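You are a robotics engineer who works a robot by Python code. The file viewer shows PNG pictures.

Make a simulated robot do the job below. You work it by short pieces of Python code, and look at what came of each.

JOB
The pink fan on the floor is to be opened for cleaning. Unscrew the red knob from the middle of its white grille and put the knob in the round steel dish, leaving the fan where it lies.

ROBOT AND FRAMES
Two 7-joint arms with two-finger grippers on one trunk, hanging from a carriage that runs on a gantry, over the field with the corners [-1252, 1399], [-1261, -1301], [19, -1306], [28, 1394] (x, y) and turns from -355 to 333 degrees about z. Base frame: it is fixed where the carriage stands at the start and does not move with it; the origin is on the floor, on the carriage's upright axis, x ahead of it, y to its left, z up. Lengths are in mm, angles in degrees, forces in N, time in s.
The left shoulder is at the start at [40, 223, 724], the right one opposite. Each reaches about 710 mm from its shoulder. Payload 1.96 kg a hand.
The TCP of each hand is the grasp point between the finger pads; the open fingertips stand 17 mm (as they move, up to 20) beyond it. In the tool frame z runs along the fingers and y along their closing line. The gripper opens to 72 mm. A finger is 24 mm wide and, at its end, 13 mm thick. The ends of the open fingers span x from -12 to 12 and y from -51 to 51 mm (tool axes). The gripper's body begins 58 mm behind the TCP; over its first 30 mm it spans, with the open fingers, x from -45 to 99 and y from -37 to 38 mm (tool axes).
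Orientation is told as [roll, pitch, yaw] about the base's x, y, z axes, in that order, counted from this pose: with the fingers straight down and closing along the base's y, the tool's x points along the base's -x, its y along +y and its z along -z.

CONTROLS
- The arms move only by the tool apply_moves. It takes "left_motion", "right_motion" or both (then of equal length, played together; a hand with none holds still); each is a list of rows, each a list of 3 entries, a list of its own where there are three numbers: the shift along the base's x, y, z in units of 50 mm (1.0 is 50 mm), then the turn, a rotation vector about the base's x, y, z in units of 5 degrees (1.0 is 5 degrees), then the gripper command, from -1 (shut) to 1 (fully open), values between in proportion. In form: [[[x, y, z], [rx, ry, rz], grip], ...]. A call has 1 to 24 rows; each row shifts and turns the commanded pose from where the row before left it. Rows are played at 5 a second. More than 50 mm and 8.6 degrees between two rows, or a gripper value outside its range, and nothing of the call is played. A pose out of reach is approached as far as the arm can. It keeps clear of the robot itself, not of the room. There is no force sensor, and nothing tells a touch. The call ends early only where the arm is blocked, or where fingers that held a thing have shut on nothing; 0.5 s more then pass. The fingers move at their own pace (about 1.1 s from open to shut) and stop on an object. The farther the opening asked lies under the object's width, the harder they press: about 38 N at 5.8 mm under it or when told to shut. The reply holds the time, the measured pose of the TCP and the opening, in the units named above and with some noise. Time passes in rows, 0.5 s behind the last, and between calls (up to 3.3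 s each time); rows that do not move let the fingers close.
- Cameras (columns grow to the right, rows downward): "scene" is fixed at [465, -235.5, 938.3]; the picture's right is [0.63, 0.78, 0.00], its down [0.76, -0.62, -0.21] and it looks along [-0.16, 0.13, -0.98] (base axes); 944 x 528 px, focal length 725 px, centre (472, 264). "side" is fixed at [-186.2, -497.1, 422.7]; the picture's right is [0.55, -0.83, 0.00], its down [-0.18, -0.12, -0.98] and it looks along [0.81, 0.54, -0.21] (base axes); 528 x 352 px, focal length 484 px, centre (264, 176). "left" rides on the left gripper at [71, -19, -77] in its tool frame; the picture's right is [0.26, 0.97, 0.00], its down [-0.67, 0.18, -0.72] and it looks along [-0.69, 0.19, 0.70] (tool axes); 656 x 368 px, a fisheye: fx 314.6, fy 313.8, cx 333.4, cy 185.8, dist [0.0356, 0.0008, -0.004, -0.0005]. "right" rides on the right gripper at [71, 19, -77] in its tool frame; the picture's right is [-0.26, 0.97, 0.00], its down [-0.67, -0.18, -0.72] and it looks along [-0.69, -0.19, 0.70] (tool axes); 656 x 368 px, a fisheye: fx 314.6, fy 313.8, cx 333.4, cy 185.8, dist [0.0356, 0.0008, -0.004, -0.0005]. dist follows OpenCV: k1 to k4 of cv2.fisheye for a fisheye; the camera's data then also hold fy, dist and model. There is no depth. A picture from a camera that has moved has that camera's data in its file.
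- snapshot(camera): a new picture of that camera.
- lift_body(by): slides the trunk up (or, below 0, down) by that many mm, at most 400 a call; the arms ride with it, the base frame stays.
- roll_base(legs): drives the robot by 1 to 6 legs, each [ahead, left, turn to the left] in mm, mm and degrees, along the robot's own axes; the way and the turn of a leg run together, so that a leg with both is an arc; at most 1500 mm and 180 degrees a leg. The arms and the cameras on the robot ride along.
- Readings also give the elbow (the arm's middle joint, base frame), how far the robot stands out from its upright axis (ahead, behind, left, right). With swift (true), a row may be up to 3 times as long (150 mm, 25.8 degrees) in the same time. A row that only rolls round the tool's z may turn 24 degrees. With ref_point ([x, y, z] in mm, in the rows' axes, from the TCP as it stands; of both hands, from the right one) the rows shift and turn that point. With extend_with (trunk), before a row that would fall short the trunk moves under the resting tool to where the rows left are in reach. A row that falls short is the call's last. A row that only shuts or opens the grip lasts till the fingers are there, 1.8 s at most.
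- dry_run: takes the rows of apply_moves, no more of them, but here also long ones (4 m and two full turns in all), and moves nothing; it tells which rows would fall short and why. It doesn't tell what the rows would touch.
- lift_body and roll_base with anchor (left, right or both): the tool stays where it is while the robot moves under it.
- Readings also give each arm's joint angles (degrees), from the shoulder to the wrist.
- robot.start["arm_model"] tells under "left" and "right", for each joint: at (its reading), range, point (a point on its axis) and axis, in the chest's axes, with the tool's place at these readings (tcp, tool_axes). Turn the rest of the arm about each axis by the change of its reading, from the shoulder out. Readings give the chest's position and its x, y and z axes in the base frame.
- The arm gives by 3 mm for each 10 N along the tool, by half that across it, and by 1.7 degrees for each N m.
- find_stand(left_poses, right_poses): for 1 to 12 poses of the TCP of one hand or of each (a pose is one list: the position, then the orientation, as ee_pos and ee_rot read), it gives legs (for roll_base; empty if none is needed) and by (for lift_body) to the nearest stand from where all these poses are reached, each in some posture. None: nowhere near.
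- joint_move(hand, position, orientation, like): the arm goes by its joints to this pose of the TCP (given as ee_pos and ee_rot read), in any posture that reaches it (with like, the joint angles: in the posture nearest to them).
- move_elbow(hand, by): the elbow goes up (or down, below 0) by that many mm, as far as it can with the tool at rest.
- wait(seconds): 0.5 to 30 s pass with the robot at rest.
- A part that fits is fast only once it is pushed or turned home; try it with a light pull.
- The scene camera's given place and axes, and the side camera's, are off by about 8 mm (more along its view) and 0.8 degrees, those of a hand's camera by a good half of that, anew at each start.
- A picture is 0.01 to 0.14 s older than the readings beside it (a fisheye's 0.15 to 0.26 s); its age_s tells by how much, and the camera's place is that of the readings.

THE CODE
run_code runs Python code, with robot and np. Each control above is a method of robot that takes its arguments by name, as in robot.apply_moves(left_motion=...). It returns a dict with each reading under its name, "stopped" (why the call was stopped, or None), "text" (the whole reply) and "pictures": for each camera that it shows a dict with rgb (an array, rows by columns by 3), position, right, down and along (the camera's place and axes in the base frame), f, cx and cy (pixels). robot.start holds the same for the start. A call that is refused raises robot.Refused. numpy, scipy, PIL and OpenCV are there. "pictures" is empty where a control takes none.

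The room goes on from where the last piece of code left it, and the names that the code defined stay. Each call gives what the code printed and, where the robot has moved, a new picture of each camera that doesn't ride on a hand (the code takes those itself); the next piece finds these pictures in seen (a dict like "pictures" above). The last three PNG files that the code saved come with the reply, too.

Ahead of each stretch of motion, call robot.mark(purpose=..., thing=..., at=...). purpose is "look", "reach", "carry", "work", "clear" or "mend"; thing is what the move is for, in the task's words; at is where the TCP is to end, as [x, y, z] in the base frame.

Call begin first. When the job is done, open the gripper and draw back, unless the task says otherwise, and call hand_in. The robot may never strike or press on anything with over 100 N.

Request:
begin()

```text
The code runs in /workdir/runs/start0.
time: 0.0
left_ee_pos: [365.2, 46.3, 400.8]
left_ee_rot: [0.0, -0.1, 0.0]
left_width: 72.1
left_joint angles: [110.3, -6.7, 37.7, 93.6, 34.5, -17.1, 9.3]
left_elbow: [285.0, 174.0, 793.0]
right_ee_pos: [383.6, -299.9, 349.6]
right_ee_rot: [0.0, 0.1, 0.0]
right_width: 71.8
right_joint angles: [108.8, 16.8, 2.0, 93.6, 7.5, -14.3, -17.2]
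right_elbow: [285.8, -298.1, 779.1]
trunk travel left (down, up): [-47.0, 793.0]
robot x, y, heading: [0.8, -3.4, 0.2]
stands out: [428.0, 94.0, 279.0, 352.0]
chest position: [-1.0, -0.0, 724.7]
chest axes: [[1.0, 0.0, 0.0], [0.0, 1.0, 0.0], [0.0, 0.0, 1.0]]
at 0 s; pictures: scene, side
```

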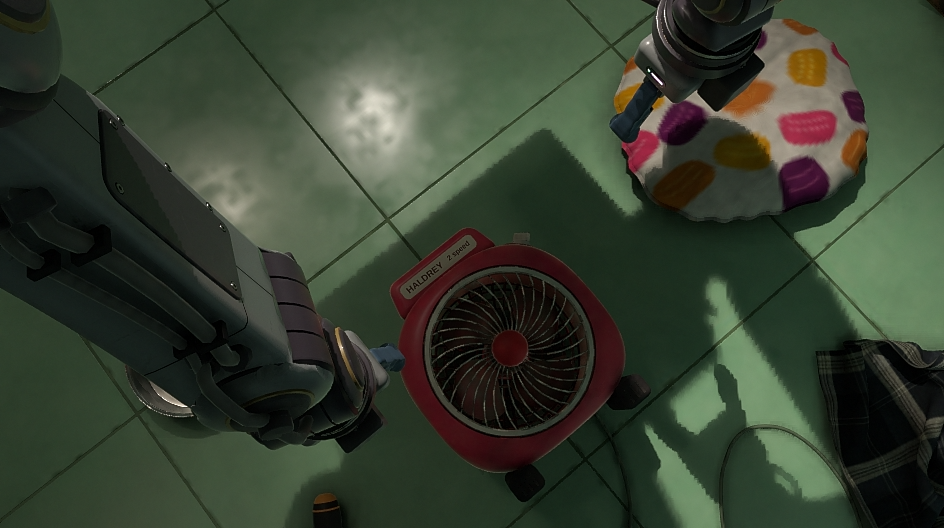

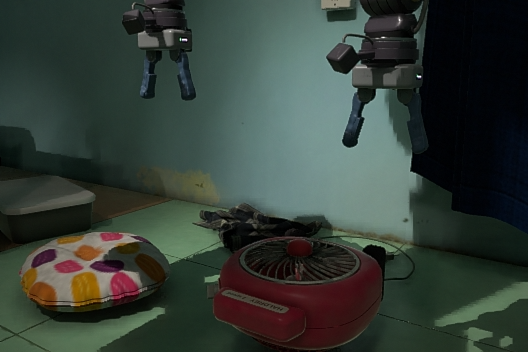

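```python
from PIL import Image
import cv2
print(robot.start.keys())
print(robot.start['arm_model'])
P={}
for c in ['scene','side','left','right']:
    r=robot.snapshot(camera=c)
    P[c]=r['pictures'][c]
    print(c,{k:v for k,v in P[c].items() if k!='rgb'})
def sv(p,name,box=None,s=2,g=1.0):
    a=p['rgb'] if isinstance(p,dict) else p
    a=np.asarray(a).astype(np.uint8)
    if box: a=a[box[1]:box[3],box[0]:box[2]]
    a=(255*(a/255.)**g).astype(np.uint8)
    Image.fromarray(a).resize((int(a.shape[1]*s),int(a.shape[0]*s)),Image.BICUBIC).save(name)
sv(P['left'],'l.png',g=.6);sv(P['right'],'r.png',g=.6);sv(P['side'],'s.png',box=(190,200,430,352),s=5,g=.6)
```

```text
dict_keys(['stopped', 'text', 'time', 'left_ee_pos', 'left_ee_rot', 'left_width', 'left_joint angles', 'left_elbow', 'right_ee_pos', 'right_ee_rot', 'right_width', 'right_joint angles', 'right_elbow', 'trunk travel left (down, up)', 'robot x, y, heading', 'stands out', 'chest position', 'chest axes', 'pictures', 'arm_model'])
{'left': {'at': [110.3, -6.71, 37.67, 93.62, 34.5, -17.09, 9.32], 'range': [[-66.0, 170.0], [-23.0, 147.0], [-147.0, 147.0], [2.0, 144.0], [-84.0, 84.0], [-115.0, 115.0], [-172.0, 172.0]], 'point': [[40.0, 157.9, 0.0], [40.0, 222.7, 0.0], [112.8, 213.5, 27.0], [288.5, 175.4, 68.5], [344.9, 49.0, -83.9], [365.2, 45.7, -150.2], [365.3, 45.7, -205.2]], 'axis': [[0.0, -1.0, 0.0], [-0.347, 0.0, 0.9379], [-0.9315, 0.1169, -0.3446], [0.2988, 0.7861, -0.541], [0.9427, -0.155, 0.2955], [-0.1622, -0.9868, -0.0001], [-0.0017, 0.0002, 1.0]], 'slides': [False, False, False, False, False, False, False], 'tcp': [365.5, 45.7, -323.2], 'tool_axes': [[-1.0, 0.0002, -0.0017], [0.0002, 1.0, -0.0002], [0.0017, -0.0002, -1.0]]}, 'right': {'at': [108.75, 16.8, 1.99, 93.65, 7.46, -14.31, -17.19], 'range': [[-66.0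, 170.0], [-23.0, 147.0], [-147.0, 147.0], [2.0, 144.0], [-84.0, 84.0], [-115.0, 115.0], [-172.0, 172.0]], 'point': [[40.0, -157.9, 0.0], [40.0, -222.7, 0.0], [110.9, -245.3, 24.1], [285.4, -297.1, 54.0], [366.7, -294.5, -135.1], [383.1, -299.6, -202.4], [383.1, -299.6, -257.4]], 'axis': [[0.0, -1.0, 0.0], [0.3215, 0.0, -0.9469], [0.9065, -0.2891, 0.3078], [0.2624, 0.9567, 0.1258], [-0.9257, 0.2863, -0.2472], [-0.2955, -0.9553, 0.0], [0.0, 0.0, -1.0]], 'slides': [False, False, False, False, False, False, False], 'tcp': [383.1, -299.6, -375.4], 'tool_axes': [[-1.0, 0.0, 0.0], [0.0, 1.0, 0.0], [0.0, 0.0, -1.0]]}}
scene {'position': array([ 465. , -235.5,  938.3]), 'right': array([0.6306, 0.7761, 0.    ]), 'down': array([ 0.759 , -0.6168, -0.2083]), 'along': array([-0.1617,  0.1314, -0.9781]), 'f': 725.3, 'cx': 472.0, 'cy': 264.0, 'age_s': 0.025}
side {'position': array([-186.2, -497.1,  422.7]), 'right': array([ 0.5528, -0.8333,  0.    ]), 'down': array([-0.178 , -0.1181, -0.9769]), 'along': array([ 0.8141,  0.54  , -0.2136]), 'f': 483.6, 'cx': 264.0, 'cy': 176.0, 'age_s': 0.036}
left {'position': array([293.4,  24.8, 478.3]), 'right': array([-0.2626,  0.9649,  0.0012]), 'down': array([0.6739, 0.1825, 0.716 ]), 'along': array([ 0.6906,  0.1887, -0.6982]), 'f': 314.6, 'cx': 333.4, 'cy': 185.8, 'fy': 313.8, 'dist': array([ 0.0356,  0.0008, -0.004 , -0.0005]), 'model': 'fisheye', 'age_s': 0.238}
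right {'position': array([ 312. , -280.4,  424.9]), 'right': array([2.631e-01, 9.648e-01, 3.000e-04]), 'down': array([ 0.6741, -0.184 ,  0.7153]), 'along': array([ 0.6902, -0.188 , -0.6988]), 'f': 314.6, 'cx': 333.4, 'cy': 185.8, 'fy': 313.8, 'dist': array([ 0.0356,  0.0008, -0.004 , -0.0005]), 'model': 'fisheye', 'age_s': 0.172}
at 0 s; pictures: l.png, r.png, s.png
```

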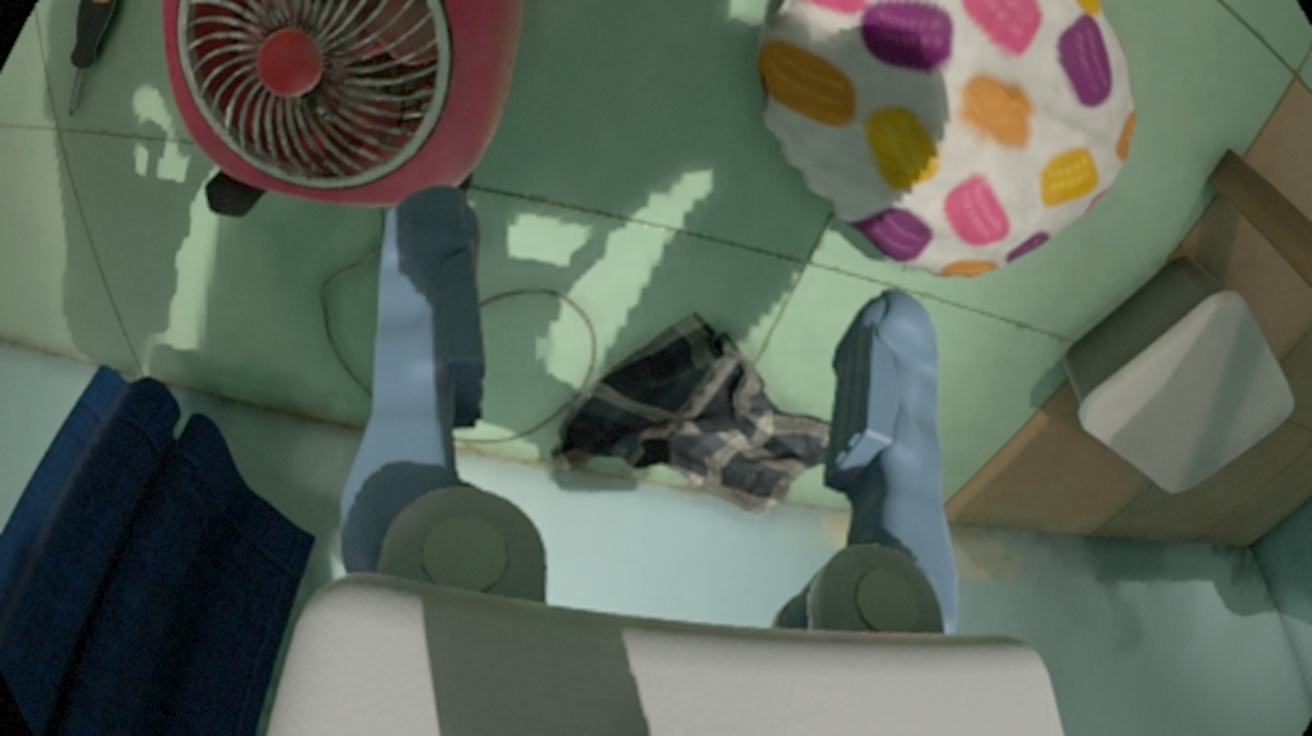

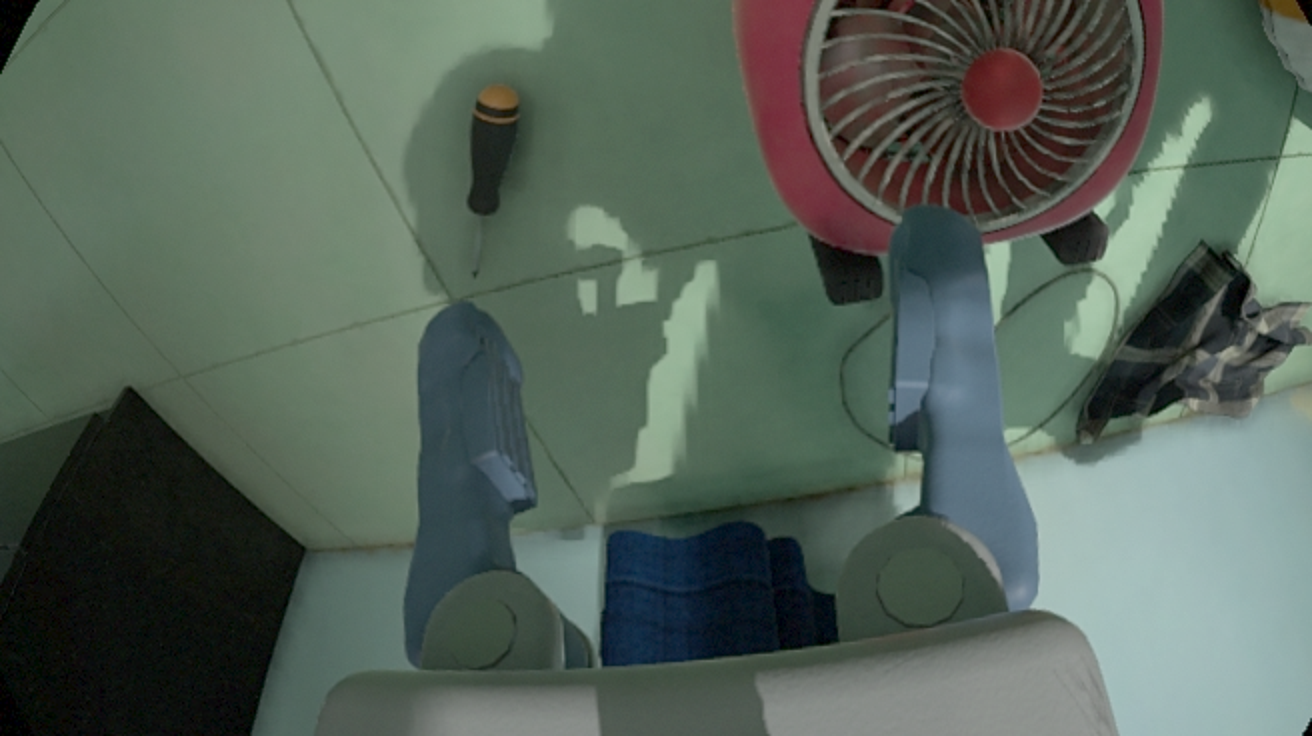

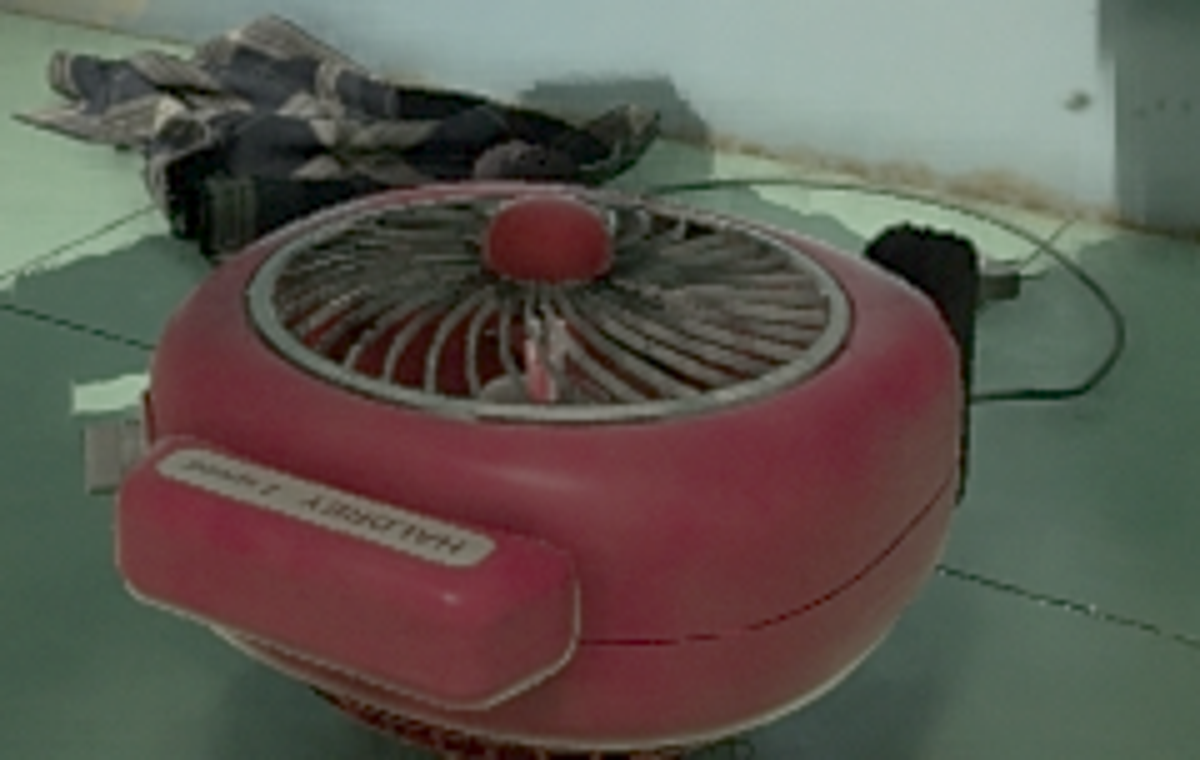

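```python
def ray(p,u,v):
    if p.get('model')=='fisheye':
        K=np.array([[p['f'],0,p['cx']],[0,p['fy'],p['cy']],[0,0,1]])
        x,y=cv2.fisheye.undistortPoints(np.array([[[u,v]]],float),K,np.array(p['dist'],float)).ravel()
    else:
        x=(u-p['cx'])/p['f'];y=(v-p['cy'])/p['f']
    d=p['along']+x*p['right']+y*p['down']
    return np.array(p['position'],float),d/np.linalg.norm(d)
def proj(p,X):
    X=np.atleast_2d(X)-p['position']
    x=X@p['right'];y=X@p['down'];z=X@p['along']
    if p.get('model')=='fisheye':
        r=np.hypot(x,y)+1e-12;t=np.arctan2(r,z);k=p['dist']
        td=t*(1+k[0]*t**2+k[1]*t**4+k[2]*t**6+k[3]*t**8)
        return np.c_[p['cx']+p['f']*td*x/r,p['cy']+p['fy']*td*y/r]
    return np.c_[p['cx']+p['f']*x/z,p['cy']+p['f']*y/z]
def tri(rs):
    A=sum(np.eye(3)-np.outer(d,d) for o,d in rs);b=sum((np.eye(3)-np.outer(d,d))@o for o,d in rs)
    X=np.linalg.solve(A,b)
    return X,[np.round((np.eye(3)-np.outer(d,d))@(X-o),1) for o,d in rs]
def atz(p,u,v,z):
    o,d=ray(p,u,v);return o+d*(z-o[2])/d[2]
np.set_printoptions(precision=2,suppress=True)
rs=[ray(P['scene'],510,348),ray(P['side'],299.3,247),ray(P['left'],144.6,30.8),ray(P['right'],500.8,44.2)]
print(tri(rs));print(tri(rs[2:]));print(tri(rs[:2]))
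sv(P['scene'],'a.png',box=(380,210,670,510),s=3.5,g=.55)
sv(P['scene'],'b.png',box=(90,320,290,470),s=5,g=.55)
sv(P['side'],'c.png',box=(270,228,330,272),s=16,g=.55)
```

```text
(array([ 431.84, -154.82,  157.13]), [array([-1.4,  2.2,  0.3]), array([ 1.1, -1.7,  0.3]), array([3.2, 0.4, 1.1]), array([-2.9, -0.9, -1.8])])
(array([ 431.07, -154.46,  158.88]), [array([ 3.1, -0.1,  1.4]), array([-3.1,  0.1, -1.4])])
(array([ 432.16, -154.93,  156.37]), [array([-1. ,  2. ,  0.2]), array([ 1. , -2. , -0.2])])
at 0 s; pictures: a.png, b.png, c.png
```

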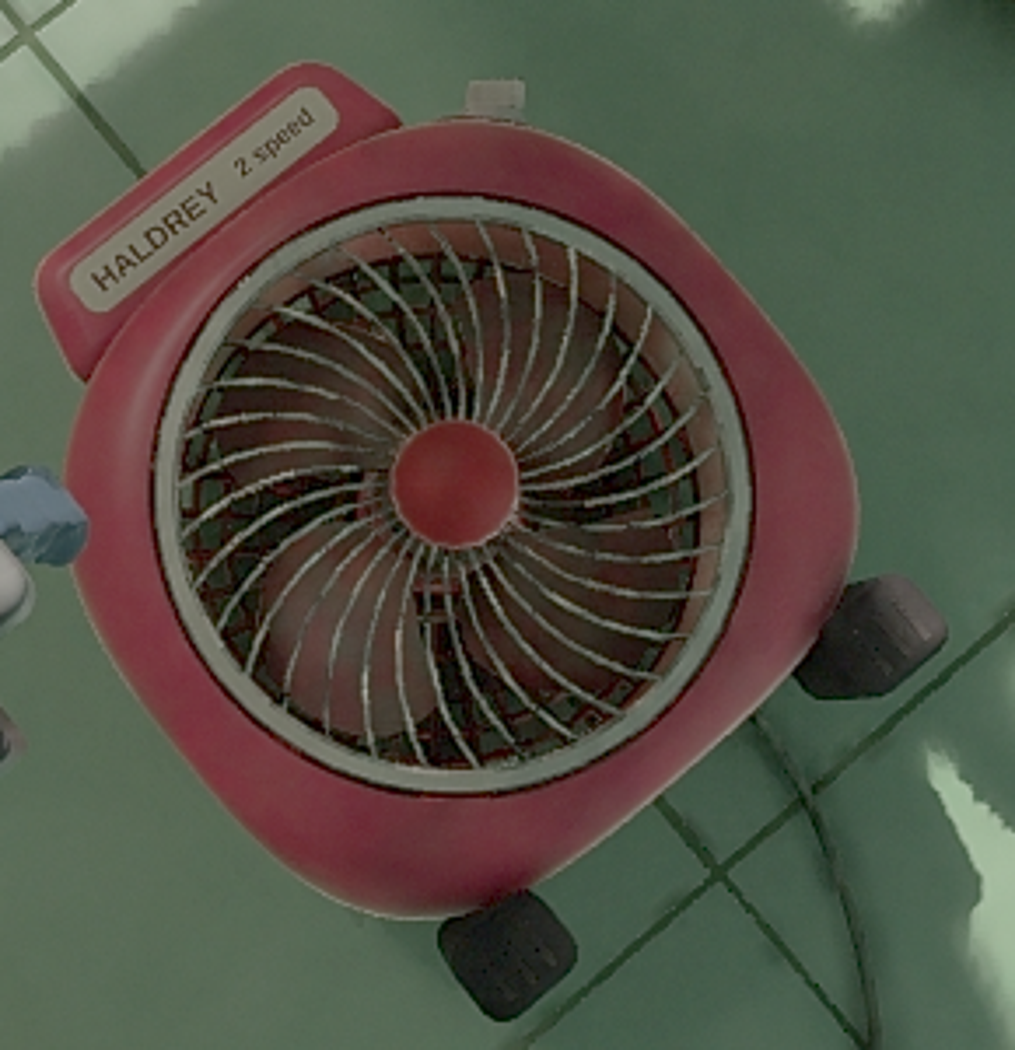

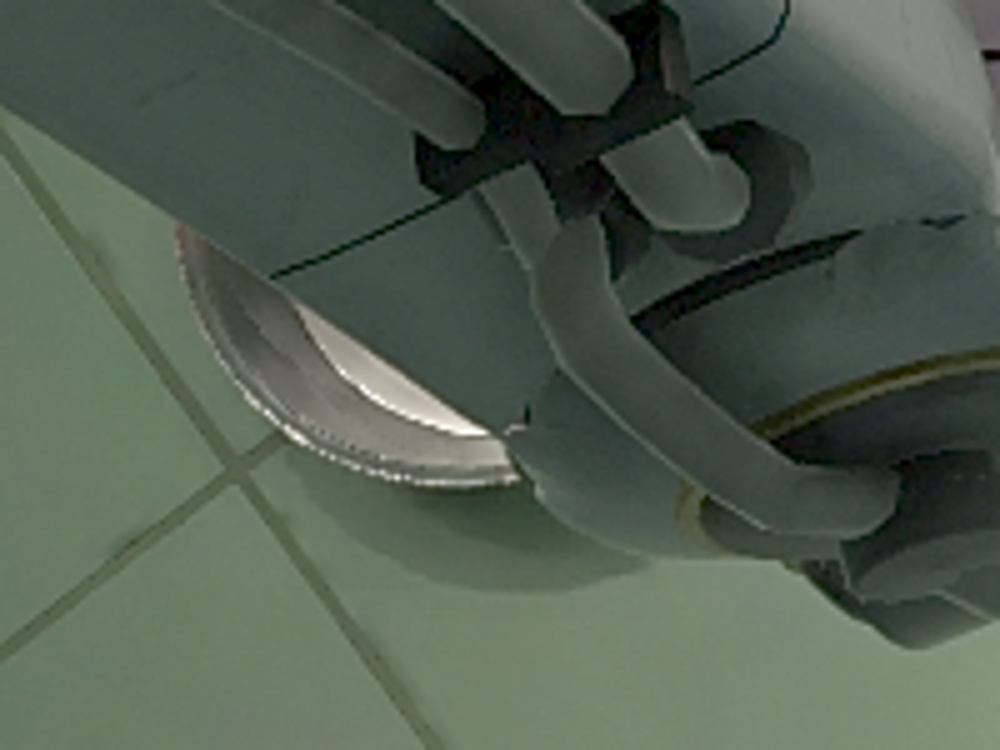

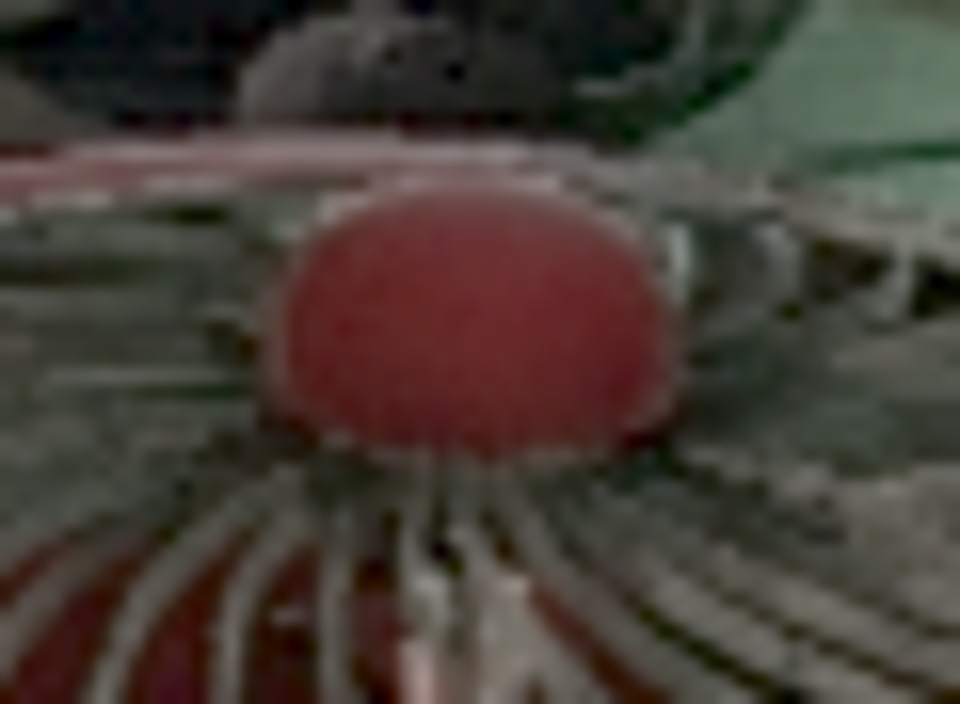

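```python
from scipy.optimize import least_squares
from scipy.spatial.transform import Rotation as Rot
pts=[(178,235),(183,290),(205,345),(240,398),(290,440),(350,470),(420,486),(470,487),(515,480)]
for z in (15,25,35):
    X=np.array([atz(P['scene'],90+(u+.5)/5-.5,320+(v+.5)/5-.5,z) for u,v in pts])
    f=least_squares(lambda q:np.hypot(X[:,0]-q[0],X[:,1]-q[1])-q[2],[170,-480,60]);print(z,f.x,f.fun)
for nm,uv,z in [('foot1',(630,392),120),('foot2',(525,483),120),('handle',(438,266),115),('hl',(392,290),110),('hr',(470,228),110),('sw',(521,238),90)]:
    print(nm,atz(P['scene'],*uv,z))
print(robot.find_stand(right_poses=[[432,-155,165,0,0,0],[432,-155,165,0,0,120],[432,-155,165,0,0,-120]]))
print(robot.find_stand(left_poses=[[432,-155,165,0,0,0]]))
print(robot.find_stand(right_poses=[[432,-155,165,0,0,0],[170,-490,25,0,0,0]]))
sv(P['left'],'a.png',box=(70,0,270,120),s=6,g=.6)
sv(P['right'],'b.png',box=(360,0,590,160),s=5,g=.6)
sv(P['side'],'c.png',s=2.5,g=.55)
```

```text
15 [ 175.78 -471.54   73.95] [-0.46  0.41  0.15  0.3  -0.17 -0.34 -0.17  0.09  0.19]
25 [ 178.92 -468.98   73.15] [-0.46  0.41  0.14  0.3  -0.17 -0.33 -0.17  0.09  0.19]
35 [ 182.05 -466.42   72.35] [-0.45  0.4   0.14  0.29 -0.17 -0.33 -0.17  0.09  0.19]
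foot1 [553.39 -81.   120.  ]
foot2 [ 554.26 -234.03  120.  ]
handle [ 305.86 -157.    115.  ]
hl [ 293.51 -215.59  110.  ]
hr [292.87 -98.66 110.  ]
sw [337.13 -55.51  90.  ]
{'stopped': None, 'text': 'legs: [[19.6, -73.8, 0.0], [0.0, 0.0, 60.0]]\nby: 0.0', 'legs': [[19.6, -73.8, 0.0], [0.0, 0.0, 60.0]], 'by': 0.0, 'pictures': {}}
{'stopped': None, 'text': 'legs: [[19.1, -223.8, 0.0], [0.0, 0.0, -60.0]]\nby: 0.0', 'legs': [[19.1, -223.8, 0.0], [0.0, 0.0, -60.0]], 'by': 0.0, 'pictures': {}}
{'stopped': None, 'text': 'legs: None\nby: None', 'legs': None, 'by': None, 'pictures': {}}
at 0 s; pictures: scene, side, a.png, b.png, c.png
```

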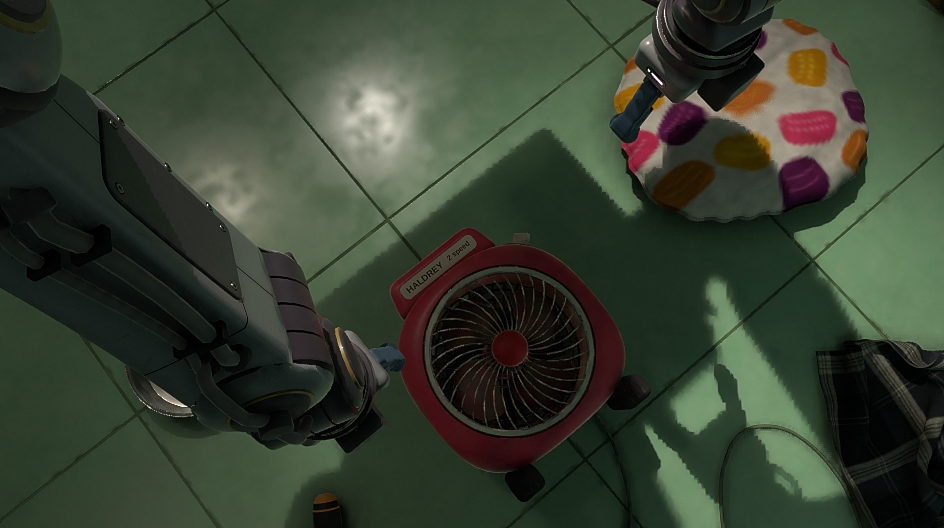

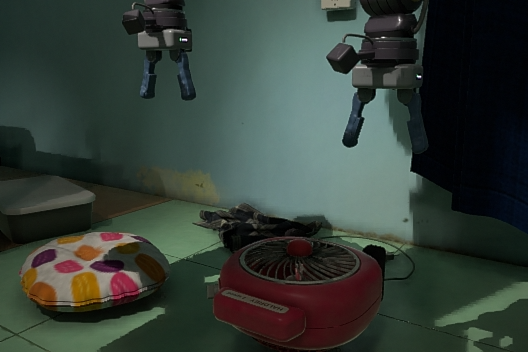

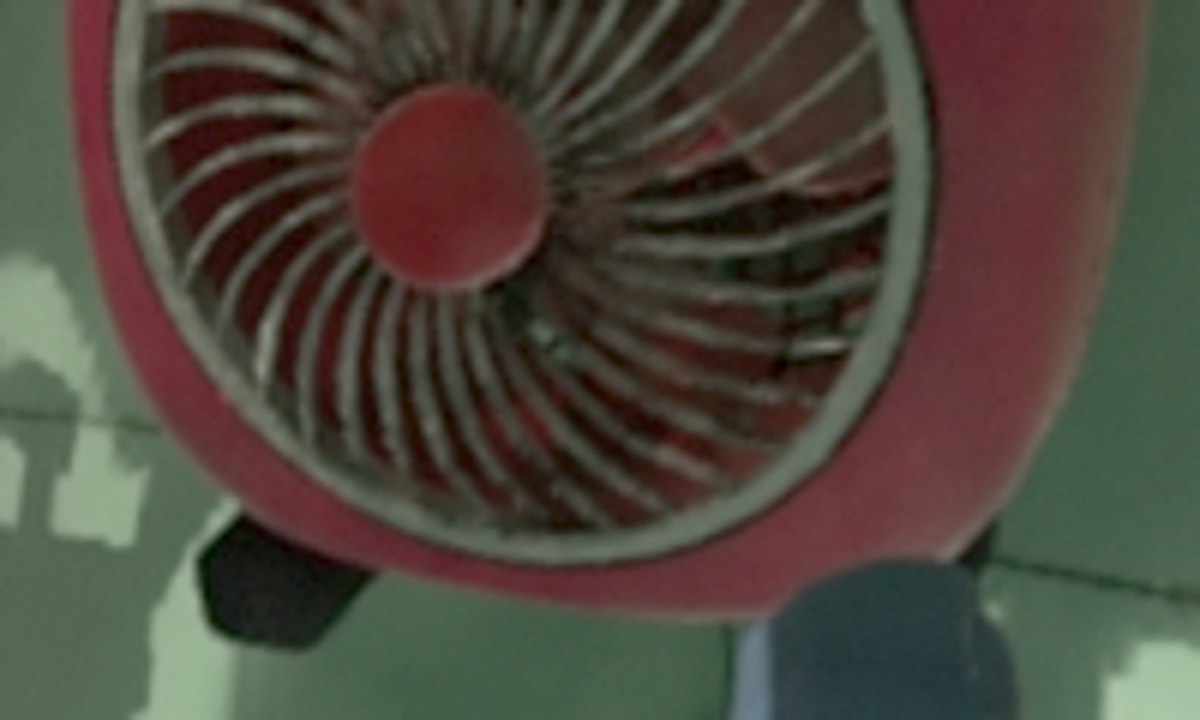

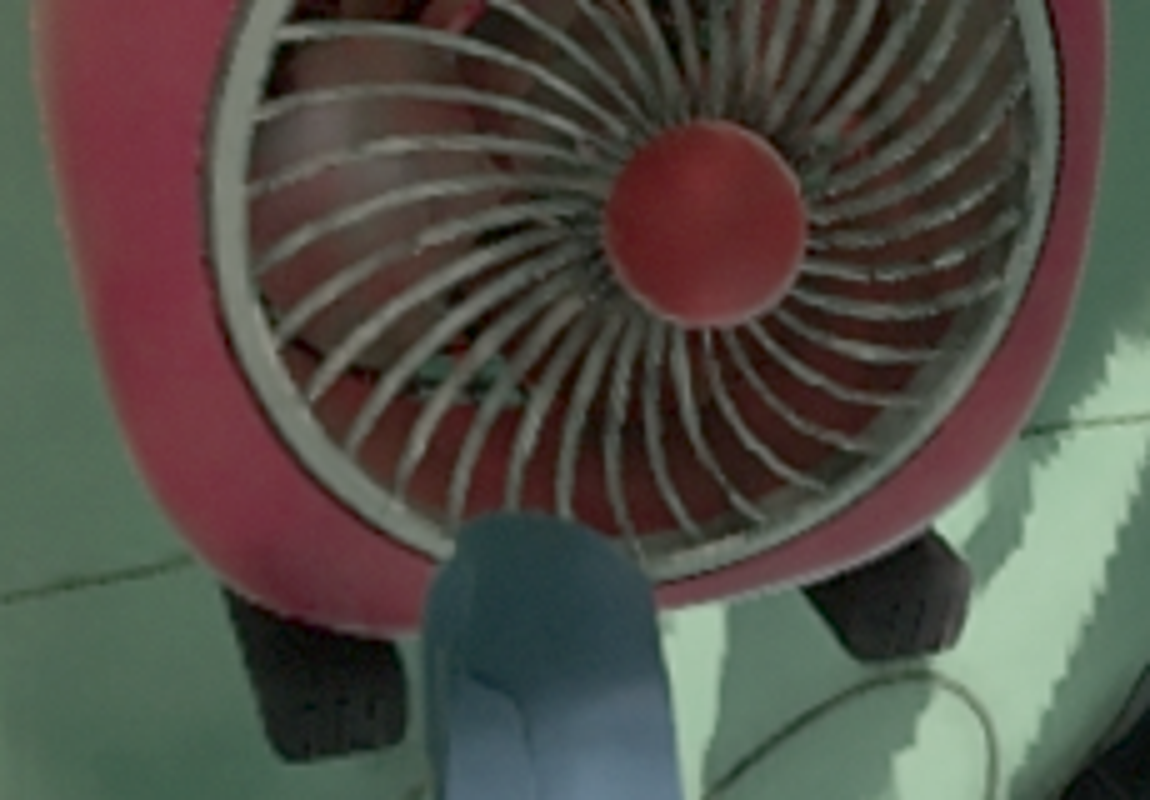

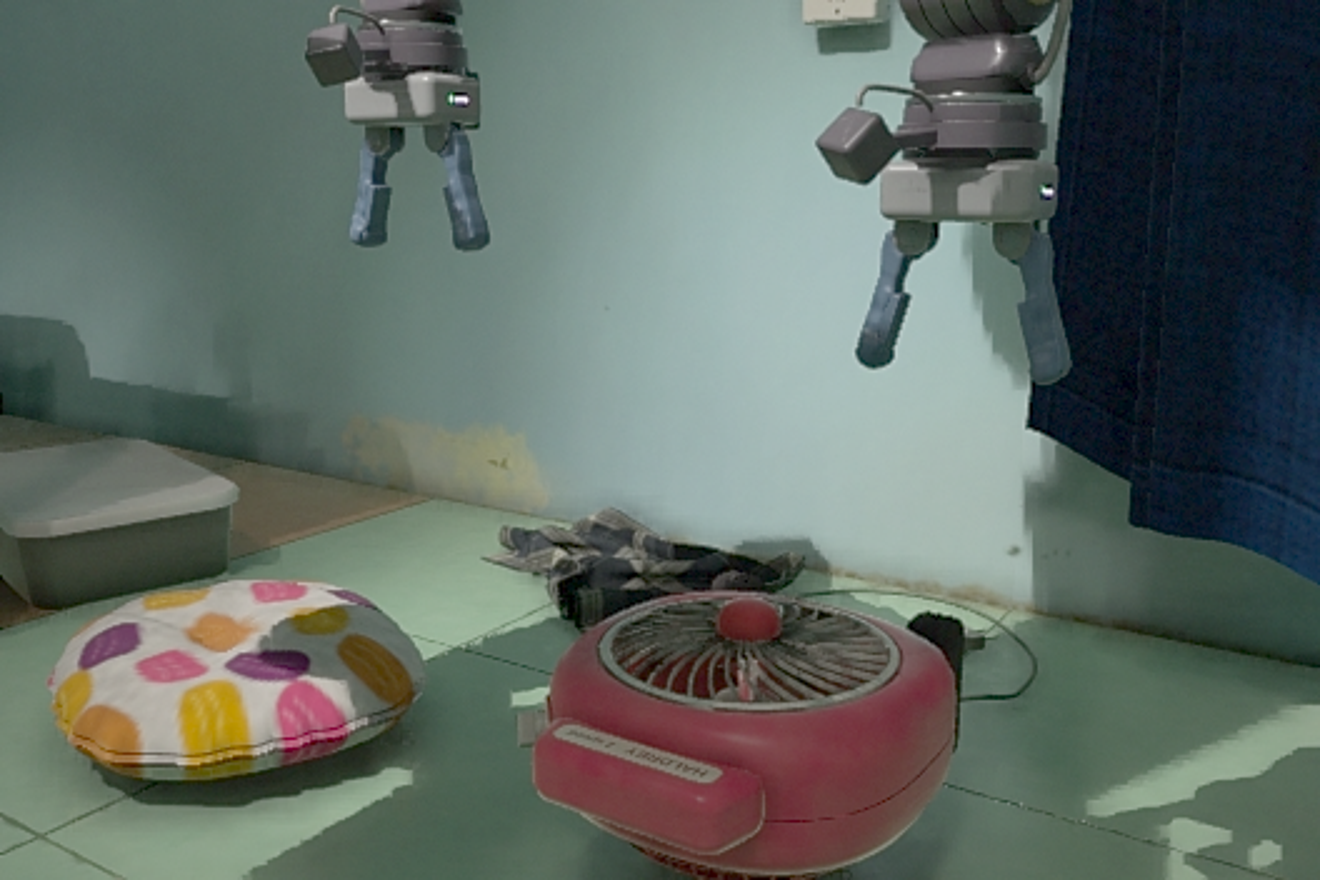

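```python
from scipy.ndimage import map_coordinates, gaussian_filter
def basis(tx,ty):
    return Rot.from_rotvec(np.radians([tx,ty,0])).as_matrix()
def ring_pts(p,c,r,n=90,w=7):
    im=p['rgb'].astype(float); G=im[...,1]; R=im[...,0]
    out=[]
    for a in np.linspace(0,2*np.pi,n,endpoint=False):
        rr=np.arange(r-w,r+w,.2)
        uv=proj(p,c+np.outer(rr,[np.cos(a),np.sin(a),0]))
        if uv.min()<2 or uv[:,0].max()>im.shape[1]-3 or uv[:,1].max()>im.shape[0]-3: continue
        g=map_coordinates(G,[uv[:,1],uv[:,0]],order=3); rd=map_coordinates(R,[uv[:,1],uv[:,0]],order=1)
        if rd[-1]<1.3*g[-1]: continue
        d=np.gradient(g); i=np.argmin(d)
        if 3<i<len(rr)-4: out.append(uv[i])
    return np.array(out)
c0=np.array([431,-154.5,138.])
RP={k:ring_pts(P[k],c0,93,w=(12 if k=='side' else 8)) for k in P}
def cam(p,e):
    q=dict(p);R=Rot.from_rotvec(np.radians(e[3:])).as_matrix()
    q['position']=p['position']+e[:3]
    for k in('right','down','along'):q[k]=R@p[k]
    return q
def cdist(p,uvs,c,R,r):
    a=np.linspace(0,2*np.pi,721)
    C=proj(p,c+r*(np.outer(np.cos(a),R[:,0])+np.outer(np.sin(a),R[:,1])))
    D=np.linalg.norm(uvs[:,None]-C[None,:-1],axis=2);i=D.argmin(1)
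    t=C[i+1]-C[i];t/=np.linalg.norm(t,axis=1)[:,None];e=uvs-C[i]
    return e[:,0]*t[:,1]-e[:,1]*t[:,0]
names=list(P)
def res(q):
    o=[]
    for j,k in enumerate(names):
        e=q[6+6*j:12+6*j];s=1 if j<2 else .55
        o+=list(cdist(cam(P[k],e),RP[k],q[:3],basis(*q[3:5]),q[5])/.7)
        o+=list(e[:3]/(5*s))+list(e[3:]/(.5*s))
    return np.array(o)
f=least_squares(res,np.r_[c0,0,0,93,np.zeros(24)],loss='soft_l1')
print({k:len(v) for k,v in RP.items()});print(f.x[:6]);print(f.x[6:].reshape(4,6));print(np.median(abs(f.fun)))
AM=robot.start['arm_model']
def fk(h,q):
    m=AM[h];T=np.eye(4);pts=[]
    for i in range(7):
        pt=np.array(m['point'][i]);pts.append(T[:3,:3]@pt+T[:3,3])
        R=Rot.from_rotvec(np.array(m['axis'][i])*np.radians(q[i]-m['at'][i])).as_matrix()
        M=np.eye(4);M[:3,:3]=R;M[:3,3]=pt-R@pt;T=T@M
    return T[:3,:3]@np.array(m['tcp'])+T[:3,3],T[:3,:3]@np.array(m['tool_axes']).T,np.array(pts)
R0=np.diag([-1.,1,-1])
def Rt(rpy):return Rot.from_euler('xyz',rpy,degrees=True).as_matrix()@R0
def Rz(a):return Rot.from_euler('z',a,degrees=True).as_matrix()
def ik(h,pos,R,st,q0=None):
    m=AM[h];q0=np.array(m['at'] if q0 is None else q0,float);B=Rz(st[3])
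    p=B.T@(np.array(pos)-np.array(st[:3]));Rr=B.T@R;rg=np.array(m['range'])
    def r(q):
        a,b,_=fk(h,q);return np.r_[a-p,3*np.degrees(Rot.from_matrix(b@Rr.T).as_rotvec()),.01*(q-q0)]
    f=least_squares(r,np.clip(q0,rg[:,0]+1,rg[:,1]-1),bounds=(rg[:,0],rg[:,1]))
    return f.x,np.linalg.norm(f.fun[:6])
for st in [(18,0,680,0),(18,0,680,15),(18,0,680,30),(18,-30,680,40),(18,-75,680,60),(18,-75,724,60),(0,0,680,30),(0,0,680,45)]:
    print(st,ik('right',[432,-155,168],Rt([0,0,0]),st))
```

```text
{'scene': 90, 'side': 52, 'left': 55, 'right': 36}
[ 433.48 -155.33  141.16    0.08    0.01   92.11]
[[ 0.26  0.78 -6.79  0.12 -0.03 -0.01]
 [ 0.07 -1.69  2.03  0.08 -0.03 -0.19]
 [ 1.51  1.56  2.42 -0.04 -0.26  0.08]
 [-1.66 -1.2  -1.29 -0.05  0.11  0.01]]
0.17968778184958767
(18, 0, 680, 0) (array([ 72.43,  -5.64,  10.07,  47.94,  12.36, -23.73,  -2.73]), np.float64(0.006289330940640028))
(18, 0, 680, 15) (array([79.06, 11.98, 11.76, 70.64,  9.4 , -8.41, -0.36]), np.float64(0.0019125056113959797))
(18, 0, 680, 30) (array([80.58, 28.61,  7.77, 84.56,  3.2 ,  2.82,  0.75]), np.float64(0.0013168741330304072))
(18, -30, 680, 40) (array([79.96, 35.48,  6.52, 90.35,  0.65,  8.51,  4.11]), np.float64(0.0016785603036781629))
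(18, -75, 680, 60) (array([74.45, 50.35,  3.78, 97.32, -8.56, 17.08,  7.5 ]), np.float64(0.0025929683982956007))
(18, -75, 724, 60) (array([ 61.18,  45.14,  10.79,  84.31, -10.19,  14.28,  12.15]), np.float64(0.002782787392402581))
(0, 0, 680, 30) (array([80.16, 28.7 ,  8.13, 80.34,  3.34, -1.02,  0.37]), np.float64(0.0012939472884199376))
(0, 0, 680, 45) (array([78.1 , 45.3 ,  3.11, 88.99, -5.4 ,  7.33, -0.83]), np.float64(0.0018634362906088794))
at 0 s; pictures: none, as the robot has not moved
```

```python
E0=f.x[6:].reshape(4,6).copy()
for st in [(12,-100,682,15),(12,-130,682,20),(12,-150,682,25),(12,-150,682,30),(12,-170,682,35),(0,-170,682,30)]:
    q,e=ik('right',[433,-155,168],Rt([0,0,0]),st); q2,e2=ik('right',[180,-468,22],Rt([0,0,0]),st,q)
    el=Rz(st[3])@fk('right',q)[2][3]+st[:3]
    print(st,q,round(e,2),q2,round(e2,2),el)
print(robot.find_stand(right_poses=[[433,-155,168,0,0,0],[180,-468,22,0,0,0]]))
print(robot.find_stand(right_poses=[[180,-468,22,0,0,0]]))
print(robot.snapshot(camera='side')['text'])
```

```text
(12, -100, 682, 15) [ 74.63  -1.98  15.64  56.8   16.29 -16.59   7.89] 0.0 [ 23.48  26.35   6.64  38.51 -21.3    9.51  -6.25] 0.01 [ 339.47 -225.73  587.26]
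(12, -130, 682, 20) [ 75.15  -0.36  17.1   59.12  17.18 -14.72  11.34] 0.0 [ 24.22  24.18   5.52  45.71 -20.29  16.57  -1.71] 0.0 [ 352.65 -232.58  589.58]
(12, -150, 682, 25) [ 76.01   2.71  18.12  62.65  17.31 -12.18  14.1 ] 0.0 [ 22.68  22.8    5.84  48.68 -19.84  21.2    2.75] 0.0 [ 367.42 -234.07  593.38]
(12, -150, 682, 30) [77.59  8.58 17.97 69.3  15.86 -7.66 15.54] 0.0 [ 17.77  23.04   6.81  46.65 -21.35  23.5    6.92] 0.01 [ 387.29 -225.58  600.58]
(12, -170, 682, 35) [78.   11.56 18.35 71.91 15.65 -5.68 18.27] 0.0 [ 16.2   21.05   7.33  48.53 -20.18  27.33  11.94] 0.01 [ 399.02 -224.18  602.8 ]
(0, -170, 682, 30) [ 75.93   5.85  18.48  62.28  16.92 -12.57  15.94] 0.0 [ 21.98  22.27   7.35  50.37 -19.1   23.29   6.42] 0.0 [ 367.86 -235.34  593.21]
{'stopped': None, 'text': 'legs: None\nby: None', 'legs': None, 'by': None, 'pictures': {}}
{'stopped': None, 'text': 'legs: None\nby: None', 'legs': None, 'by': None, 'pictures': {}}
taken
at 0 s; pictures: scene, side
```

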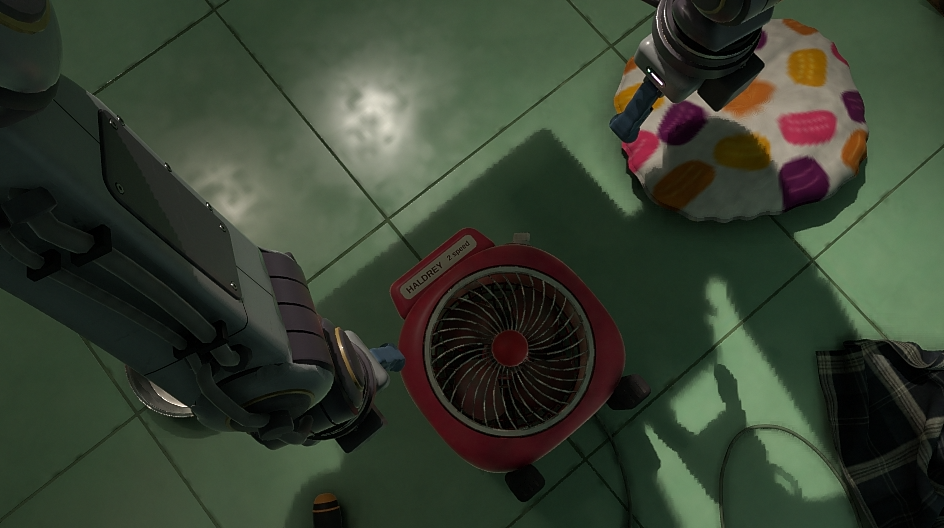

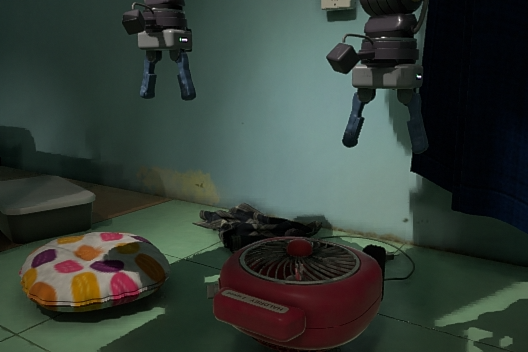

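```python
for z in (30,40,50,65,80):
    print(z,robot.find_stand(right_poses=[[180,-468,z,0,0,0]])['text'].replace('\n',' '), robot.find_stand(right_poses=[[433,-155,168,0,0,0],[180,-468,z,0,0,0]])['text'].replace('\n',' '))
cur=np.array([383.6,-299.9,349.6])
for st in [(12,-150,680,25)]:
    for tgt in ([433,-155,168],[180,-468,22]):
        t=Rz(st[3]).T@(np.array(tgt)-st[:3])+[0,0,724.7]
        print(t,robot.dry_run(right_motion=[[list((t-cur)/50),[0,0,0],1]])['text'])
print(robot.dry_run(right_motion=[[list((np.array([60,-300,22])-cur)/50),[0,0,0],1]])['text'])
```

```text
30 legs: None by: None legs: None by: None
40 legs: None by: None legs: None by: None
50 legs: [[19.1, -223.8, 0.0], [0.0, 0.0, 15.0]] by: 0.0 legs: [[18.4, -448.8, 0.0], [0.0, 0.0, 90.0]] by: 0.0
65 legs: [[19.1, -223.8, 0.0], [0.0, 0.0, 15.0]] by: 0.0 legs: [[19.4, -148.8, 0.0], [0.0, 0.0, 30.0]] by: 0.0
80 legs: [[19.1, -223.8, 0.0], [0.0, 0.0, 15.0]] by: 0.0 legs: [[19.4, -148.8, 0.0], [0.0, 0.0, 30.0]] by: 0.0
[ 379.44 -182.45  212.7 ] every row is in reach
[  17.87 -359.21   66.7 ] every row is in reach
every row is in reach
at 0 s; pictures: scene, side
```

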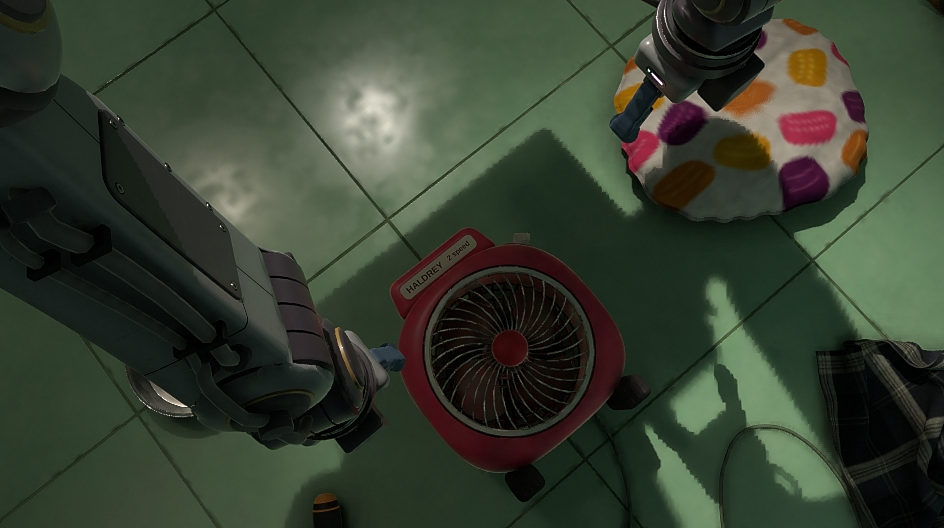

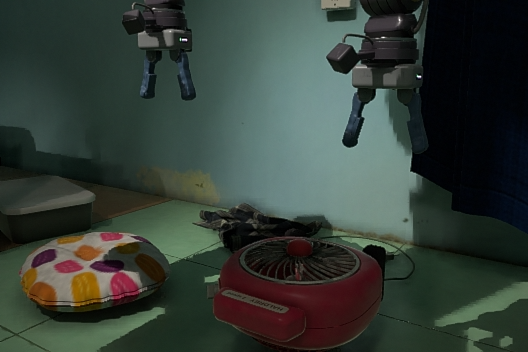

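```python
# reference pictures (averaged) of the untouched fan
def avg(c,n=6):
    ps=[robot.snapshot(camera=c)['pictures'][c] for _ in range(n)]
    q=dict(ps[0]);q['rgb']=np.mean([p['rgb'] for p in ps],0)
    for k in('position','right','down','along'):q[k]=np.mean([p[k] for p in ps],0)
    return q
A0={c:avg(c) for c in names}
robot.mark(purpose='reach',thing='red knob',at=[482,-271,305])
r=robot.roll_base(legs=[[12,-145,23]]);print(r['text'])
r=robot.lift_body(by=-44);print(r['text'])
A1={c:avg(c) for c in names}
sv(A1['right'],'r.png',g=.6);sv(A1['left'],'l.png',g=.6)
```

```text
time: 2.4
left_ee_pos: [337.2, 46.9, 400.8]
left_ee_rot: [0.1, -0.1, 22.8]
left_width: 72.1
left_joint angles: [110.3, -6.7, 37.7, 93.6, 34.5, -17.1, 9.3]
left_elbow: [215.4, 134.4, 795.1]
right_ee_pos: [488.4, -264.0, 348.3]
right_ee_rot: [0.0, -0.1, 23.0]
right_width: 71.8
right_joint angles: [108.8, 16.8, 2.0, 93.6, 7.5, -14.3, -17.2]
right_elbow: [398.1, -301.5, 776.6]
trunk travel left (down, up): [-47.0, 793.0]
robot x, y, heading: [19.6, -136.9, 22.9]
stands out: [428.0, 94.0, 279.0, 352.0]
chest position: [18.7, -137.1, 724.4]
chest axes: [[0.9214, 0.3886, -0.0002], [-0.3886, 0.9214, 0.0], [0.0001, 0.0001, 1.0]]
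time: 3.4
left_ee_pos: [338.5, 47.8, 358.7]
left_ee_rot: [0.1, -0.1, 22.9]
left_width: 72.1
left_joint angles: [110.3, -6.7, 37.7, 93.6, 34.6, -17.1, 9.3]
left_elbow: [213.2, 136.9, 750.4]
right_ee_pos: [489.2, -264.8, 306.0]
right_ee_rot: [0.0, -0.1, 23.0]
right_width: 71.8
right_joint angles: [108.7, 16.8, 1.9, 93.6, 7.4, -14.3, -17.2]
right_elbow: [397.1, -300.1, 734.5]
trunk travel left (down, up): [-3.0, 837.0]
robot x, y, heading: [19.6, -136.9, 22.9]
stands out: [428.0, 94.0, 279.0, 352.0]
chest position: [18.9, -138.7, 680.7]
chest axes: [[0.9214, 0.3886, -0.0001], [-0.3886, 0.9214, 0.0], [0.0001, 0.0, 1.0]]
at 3 s; pictures: scene, side, r.png, l.png
```

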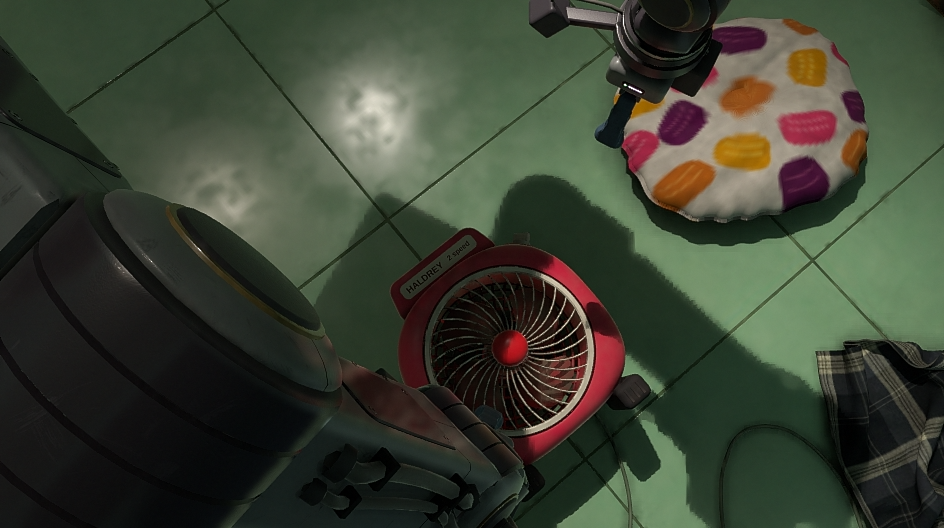

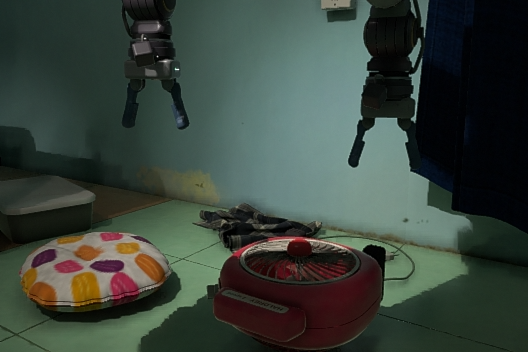

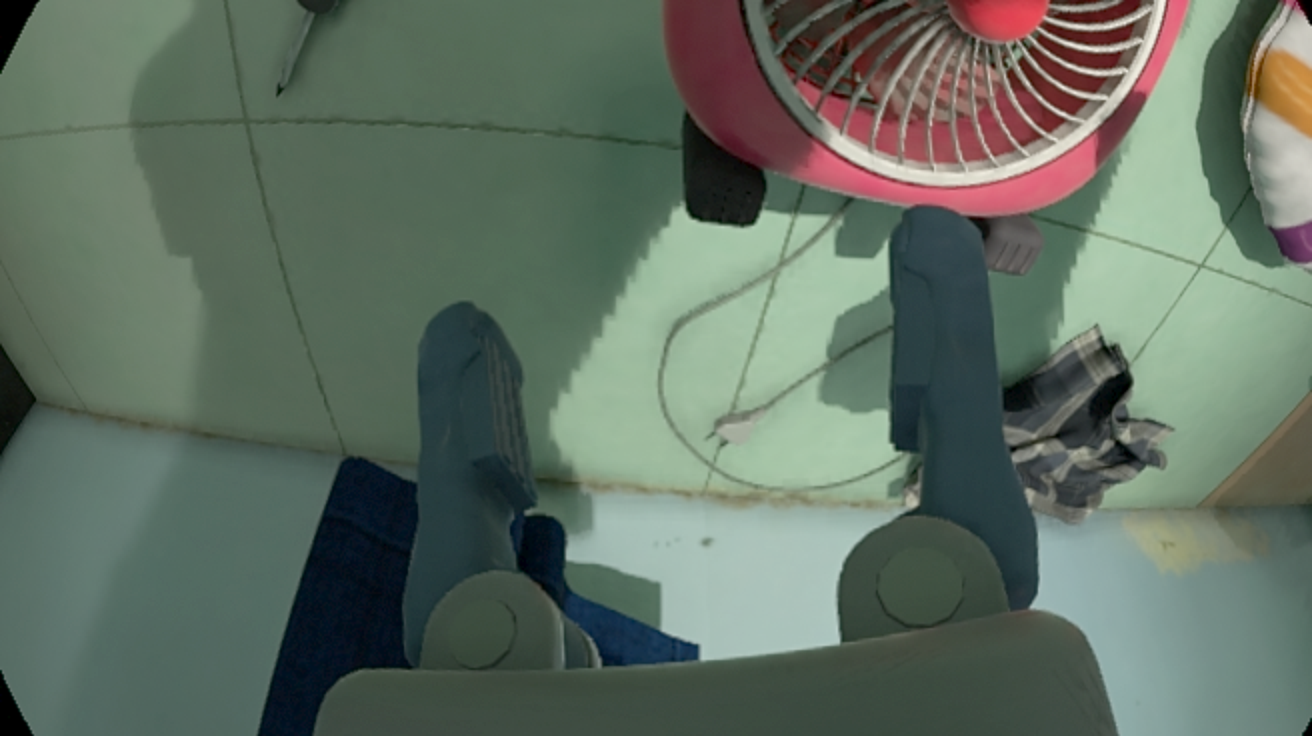

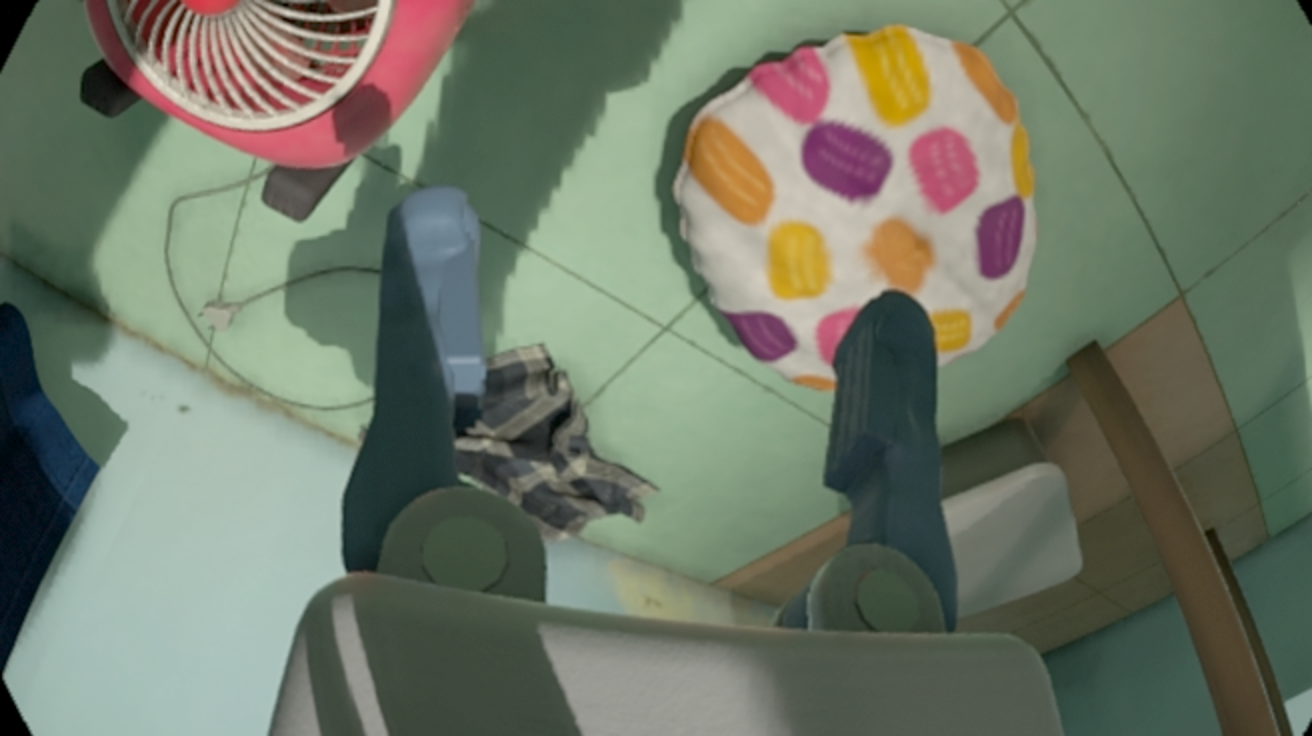

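```python
CAMT={'right':np.array([71,19,-77.]),'left':np.array([71,-19,-77.])}
def g(w):return w/36.-1
def brief(r):
    print('t',r['time'],'pos',r['right_ee_pos'],'rot',r['right_ee_rot'],'w',r['right_width'],'q',r['right_joint angles'],'chest',r['chest position'],'stopped',r['stopped'])
def ease(n):
    w=np.ones(n); 
    if n>=5: w[0]=w[-1]=.5
    return w/w.sum()
def rows(d,rv,grip,n):
    return [[[float(x) for x in np.array(d)*w/50],[float(x) for x in np.array(rv)*w/5],float(grip)] for w in ease(n)]
cur=np.array([488.9,-264.5,305.3]);tgt=np.array([433,-155,208.])
M=rows(tgt-cur,[0,0,-158],g(60),20)
d=robot.dry_run(right_motion=M);print(d['text'])
if 'every row' in d['text']:
    robot.mark(purpose='reach',thing='red knob',at=[433,-155,168])
    r=robot.apply_moves(right_motion=M);brief(r);print(r['pictures'].keys())
    A2={c:avg(c,8) for c in names}
    print(A2['right']['position'])
    sv(A2['right'],'r.png',g=.7);sv(A2['side'],'s.png',box=(220,130,400,320),s=5,g=.55)
```

```text
every row is in reach
t 8.0 pos [434.8, -155.3, 209.0] rot [0.0, 0.0, -135.1] w 59.7 q [75.6, 17.7, 48.6, 71.9, 42.5, 0.5, 127.3] chest [19.2, -138.8, 681.2] stopped None
dict_keys([])
[ 498.3 -118.   285. ]
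at 8 s; pictures: scene, side, r.png, s.png
```

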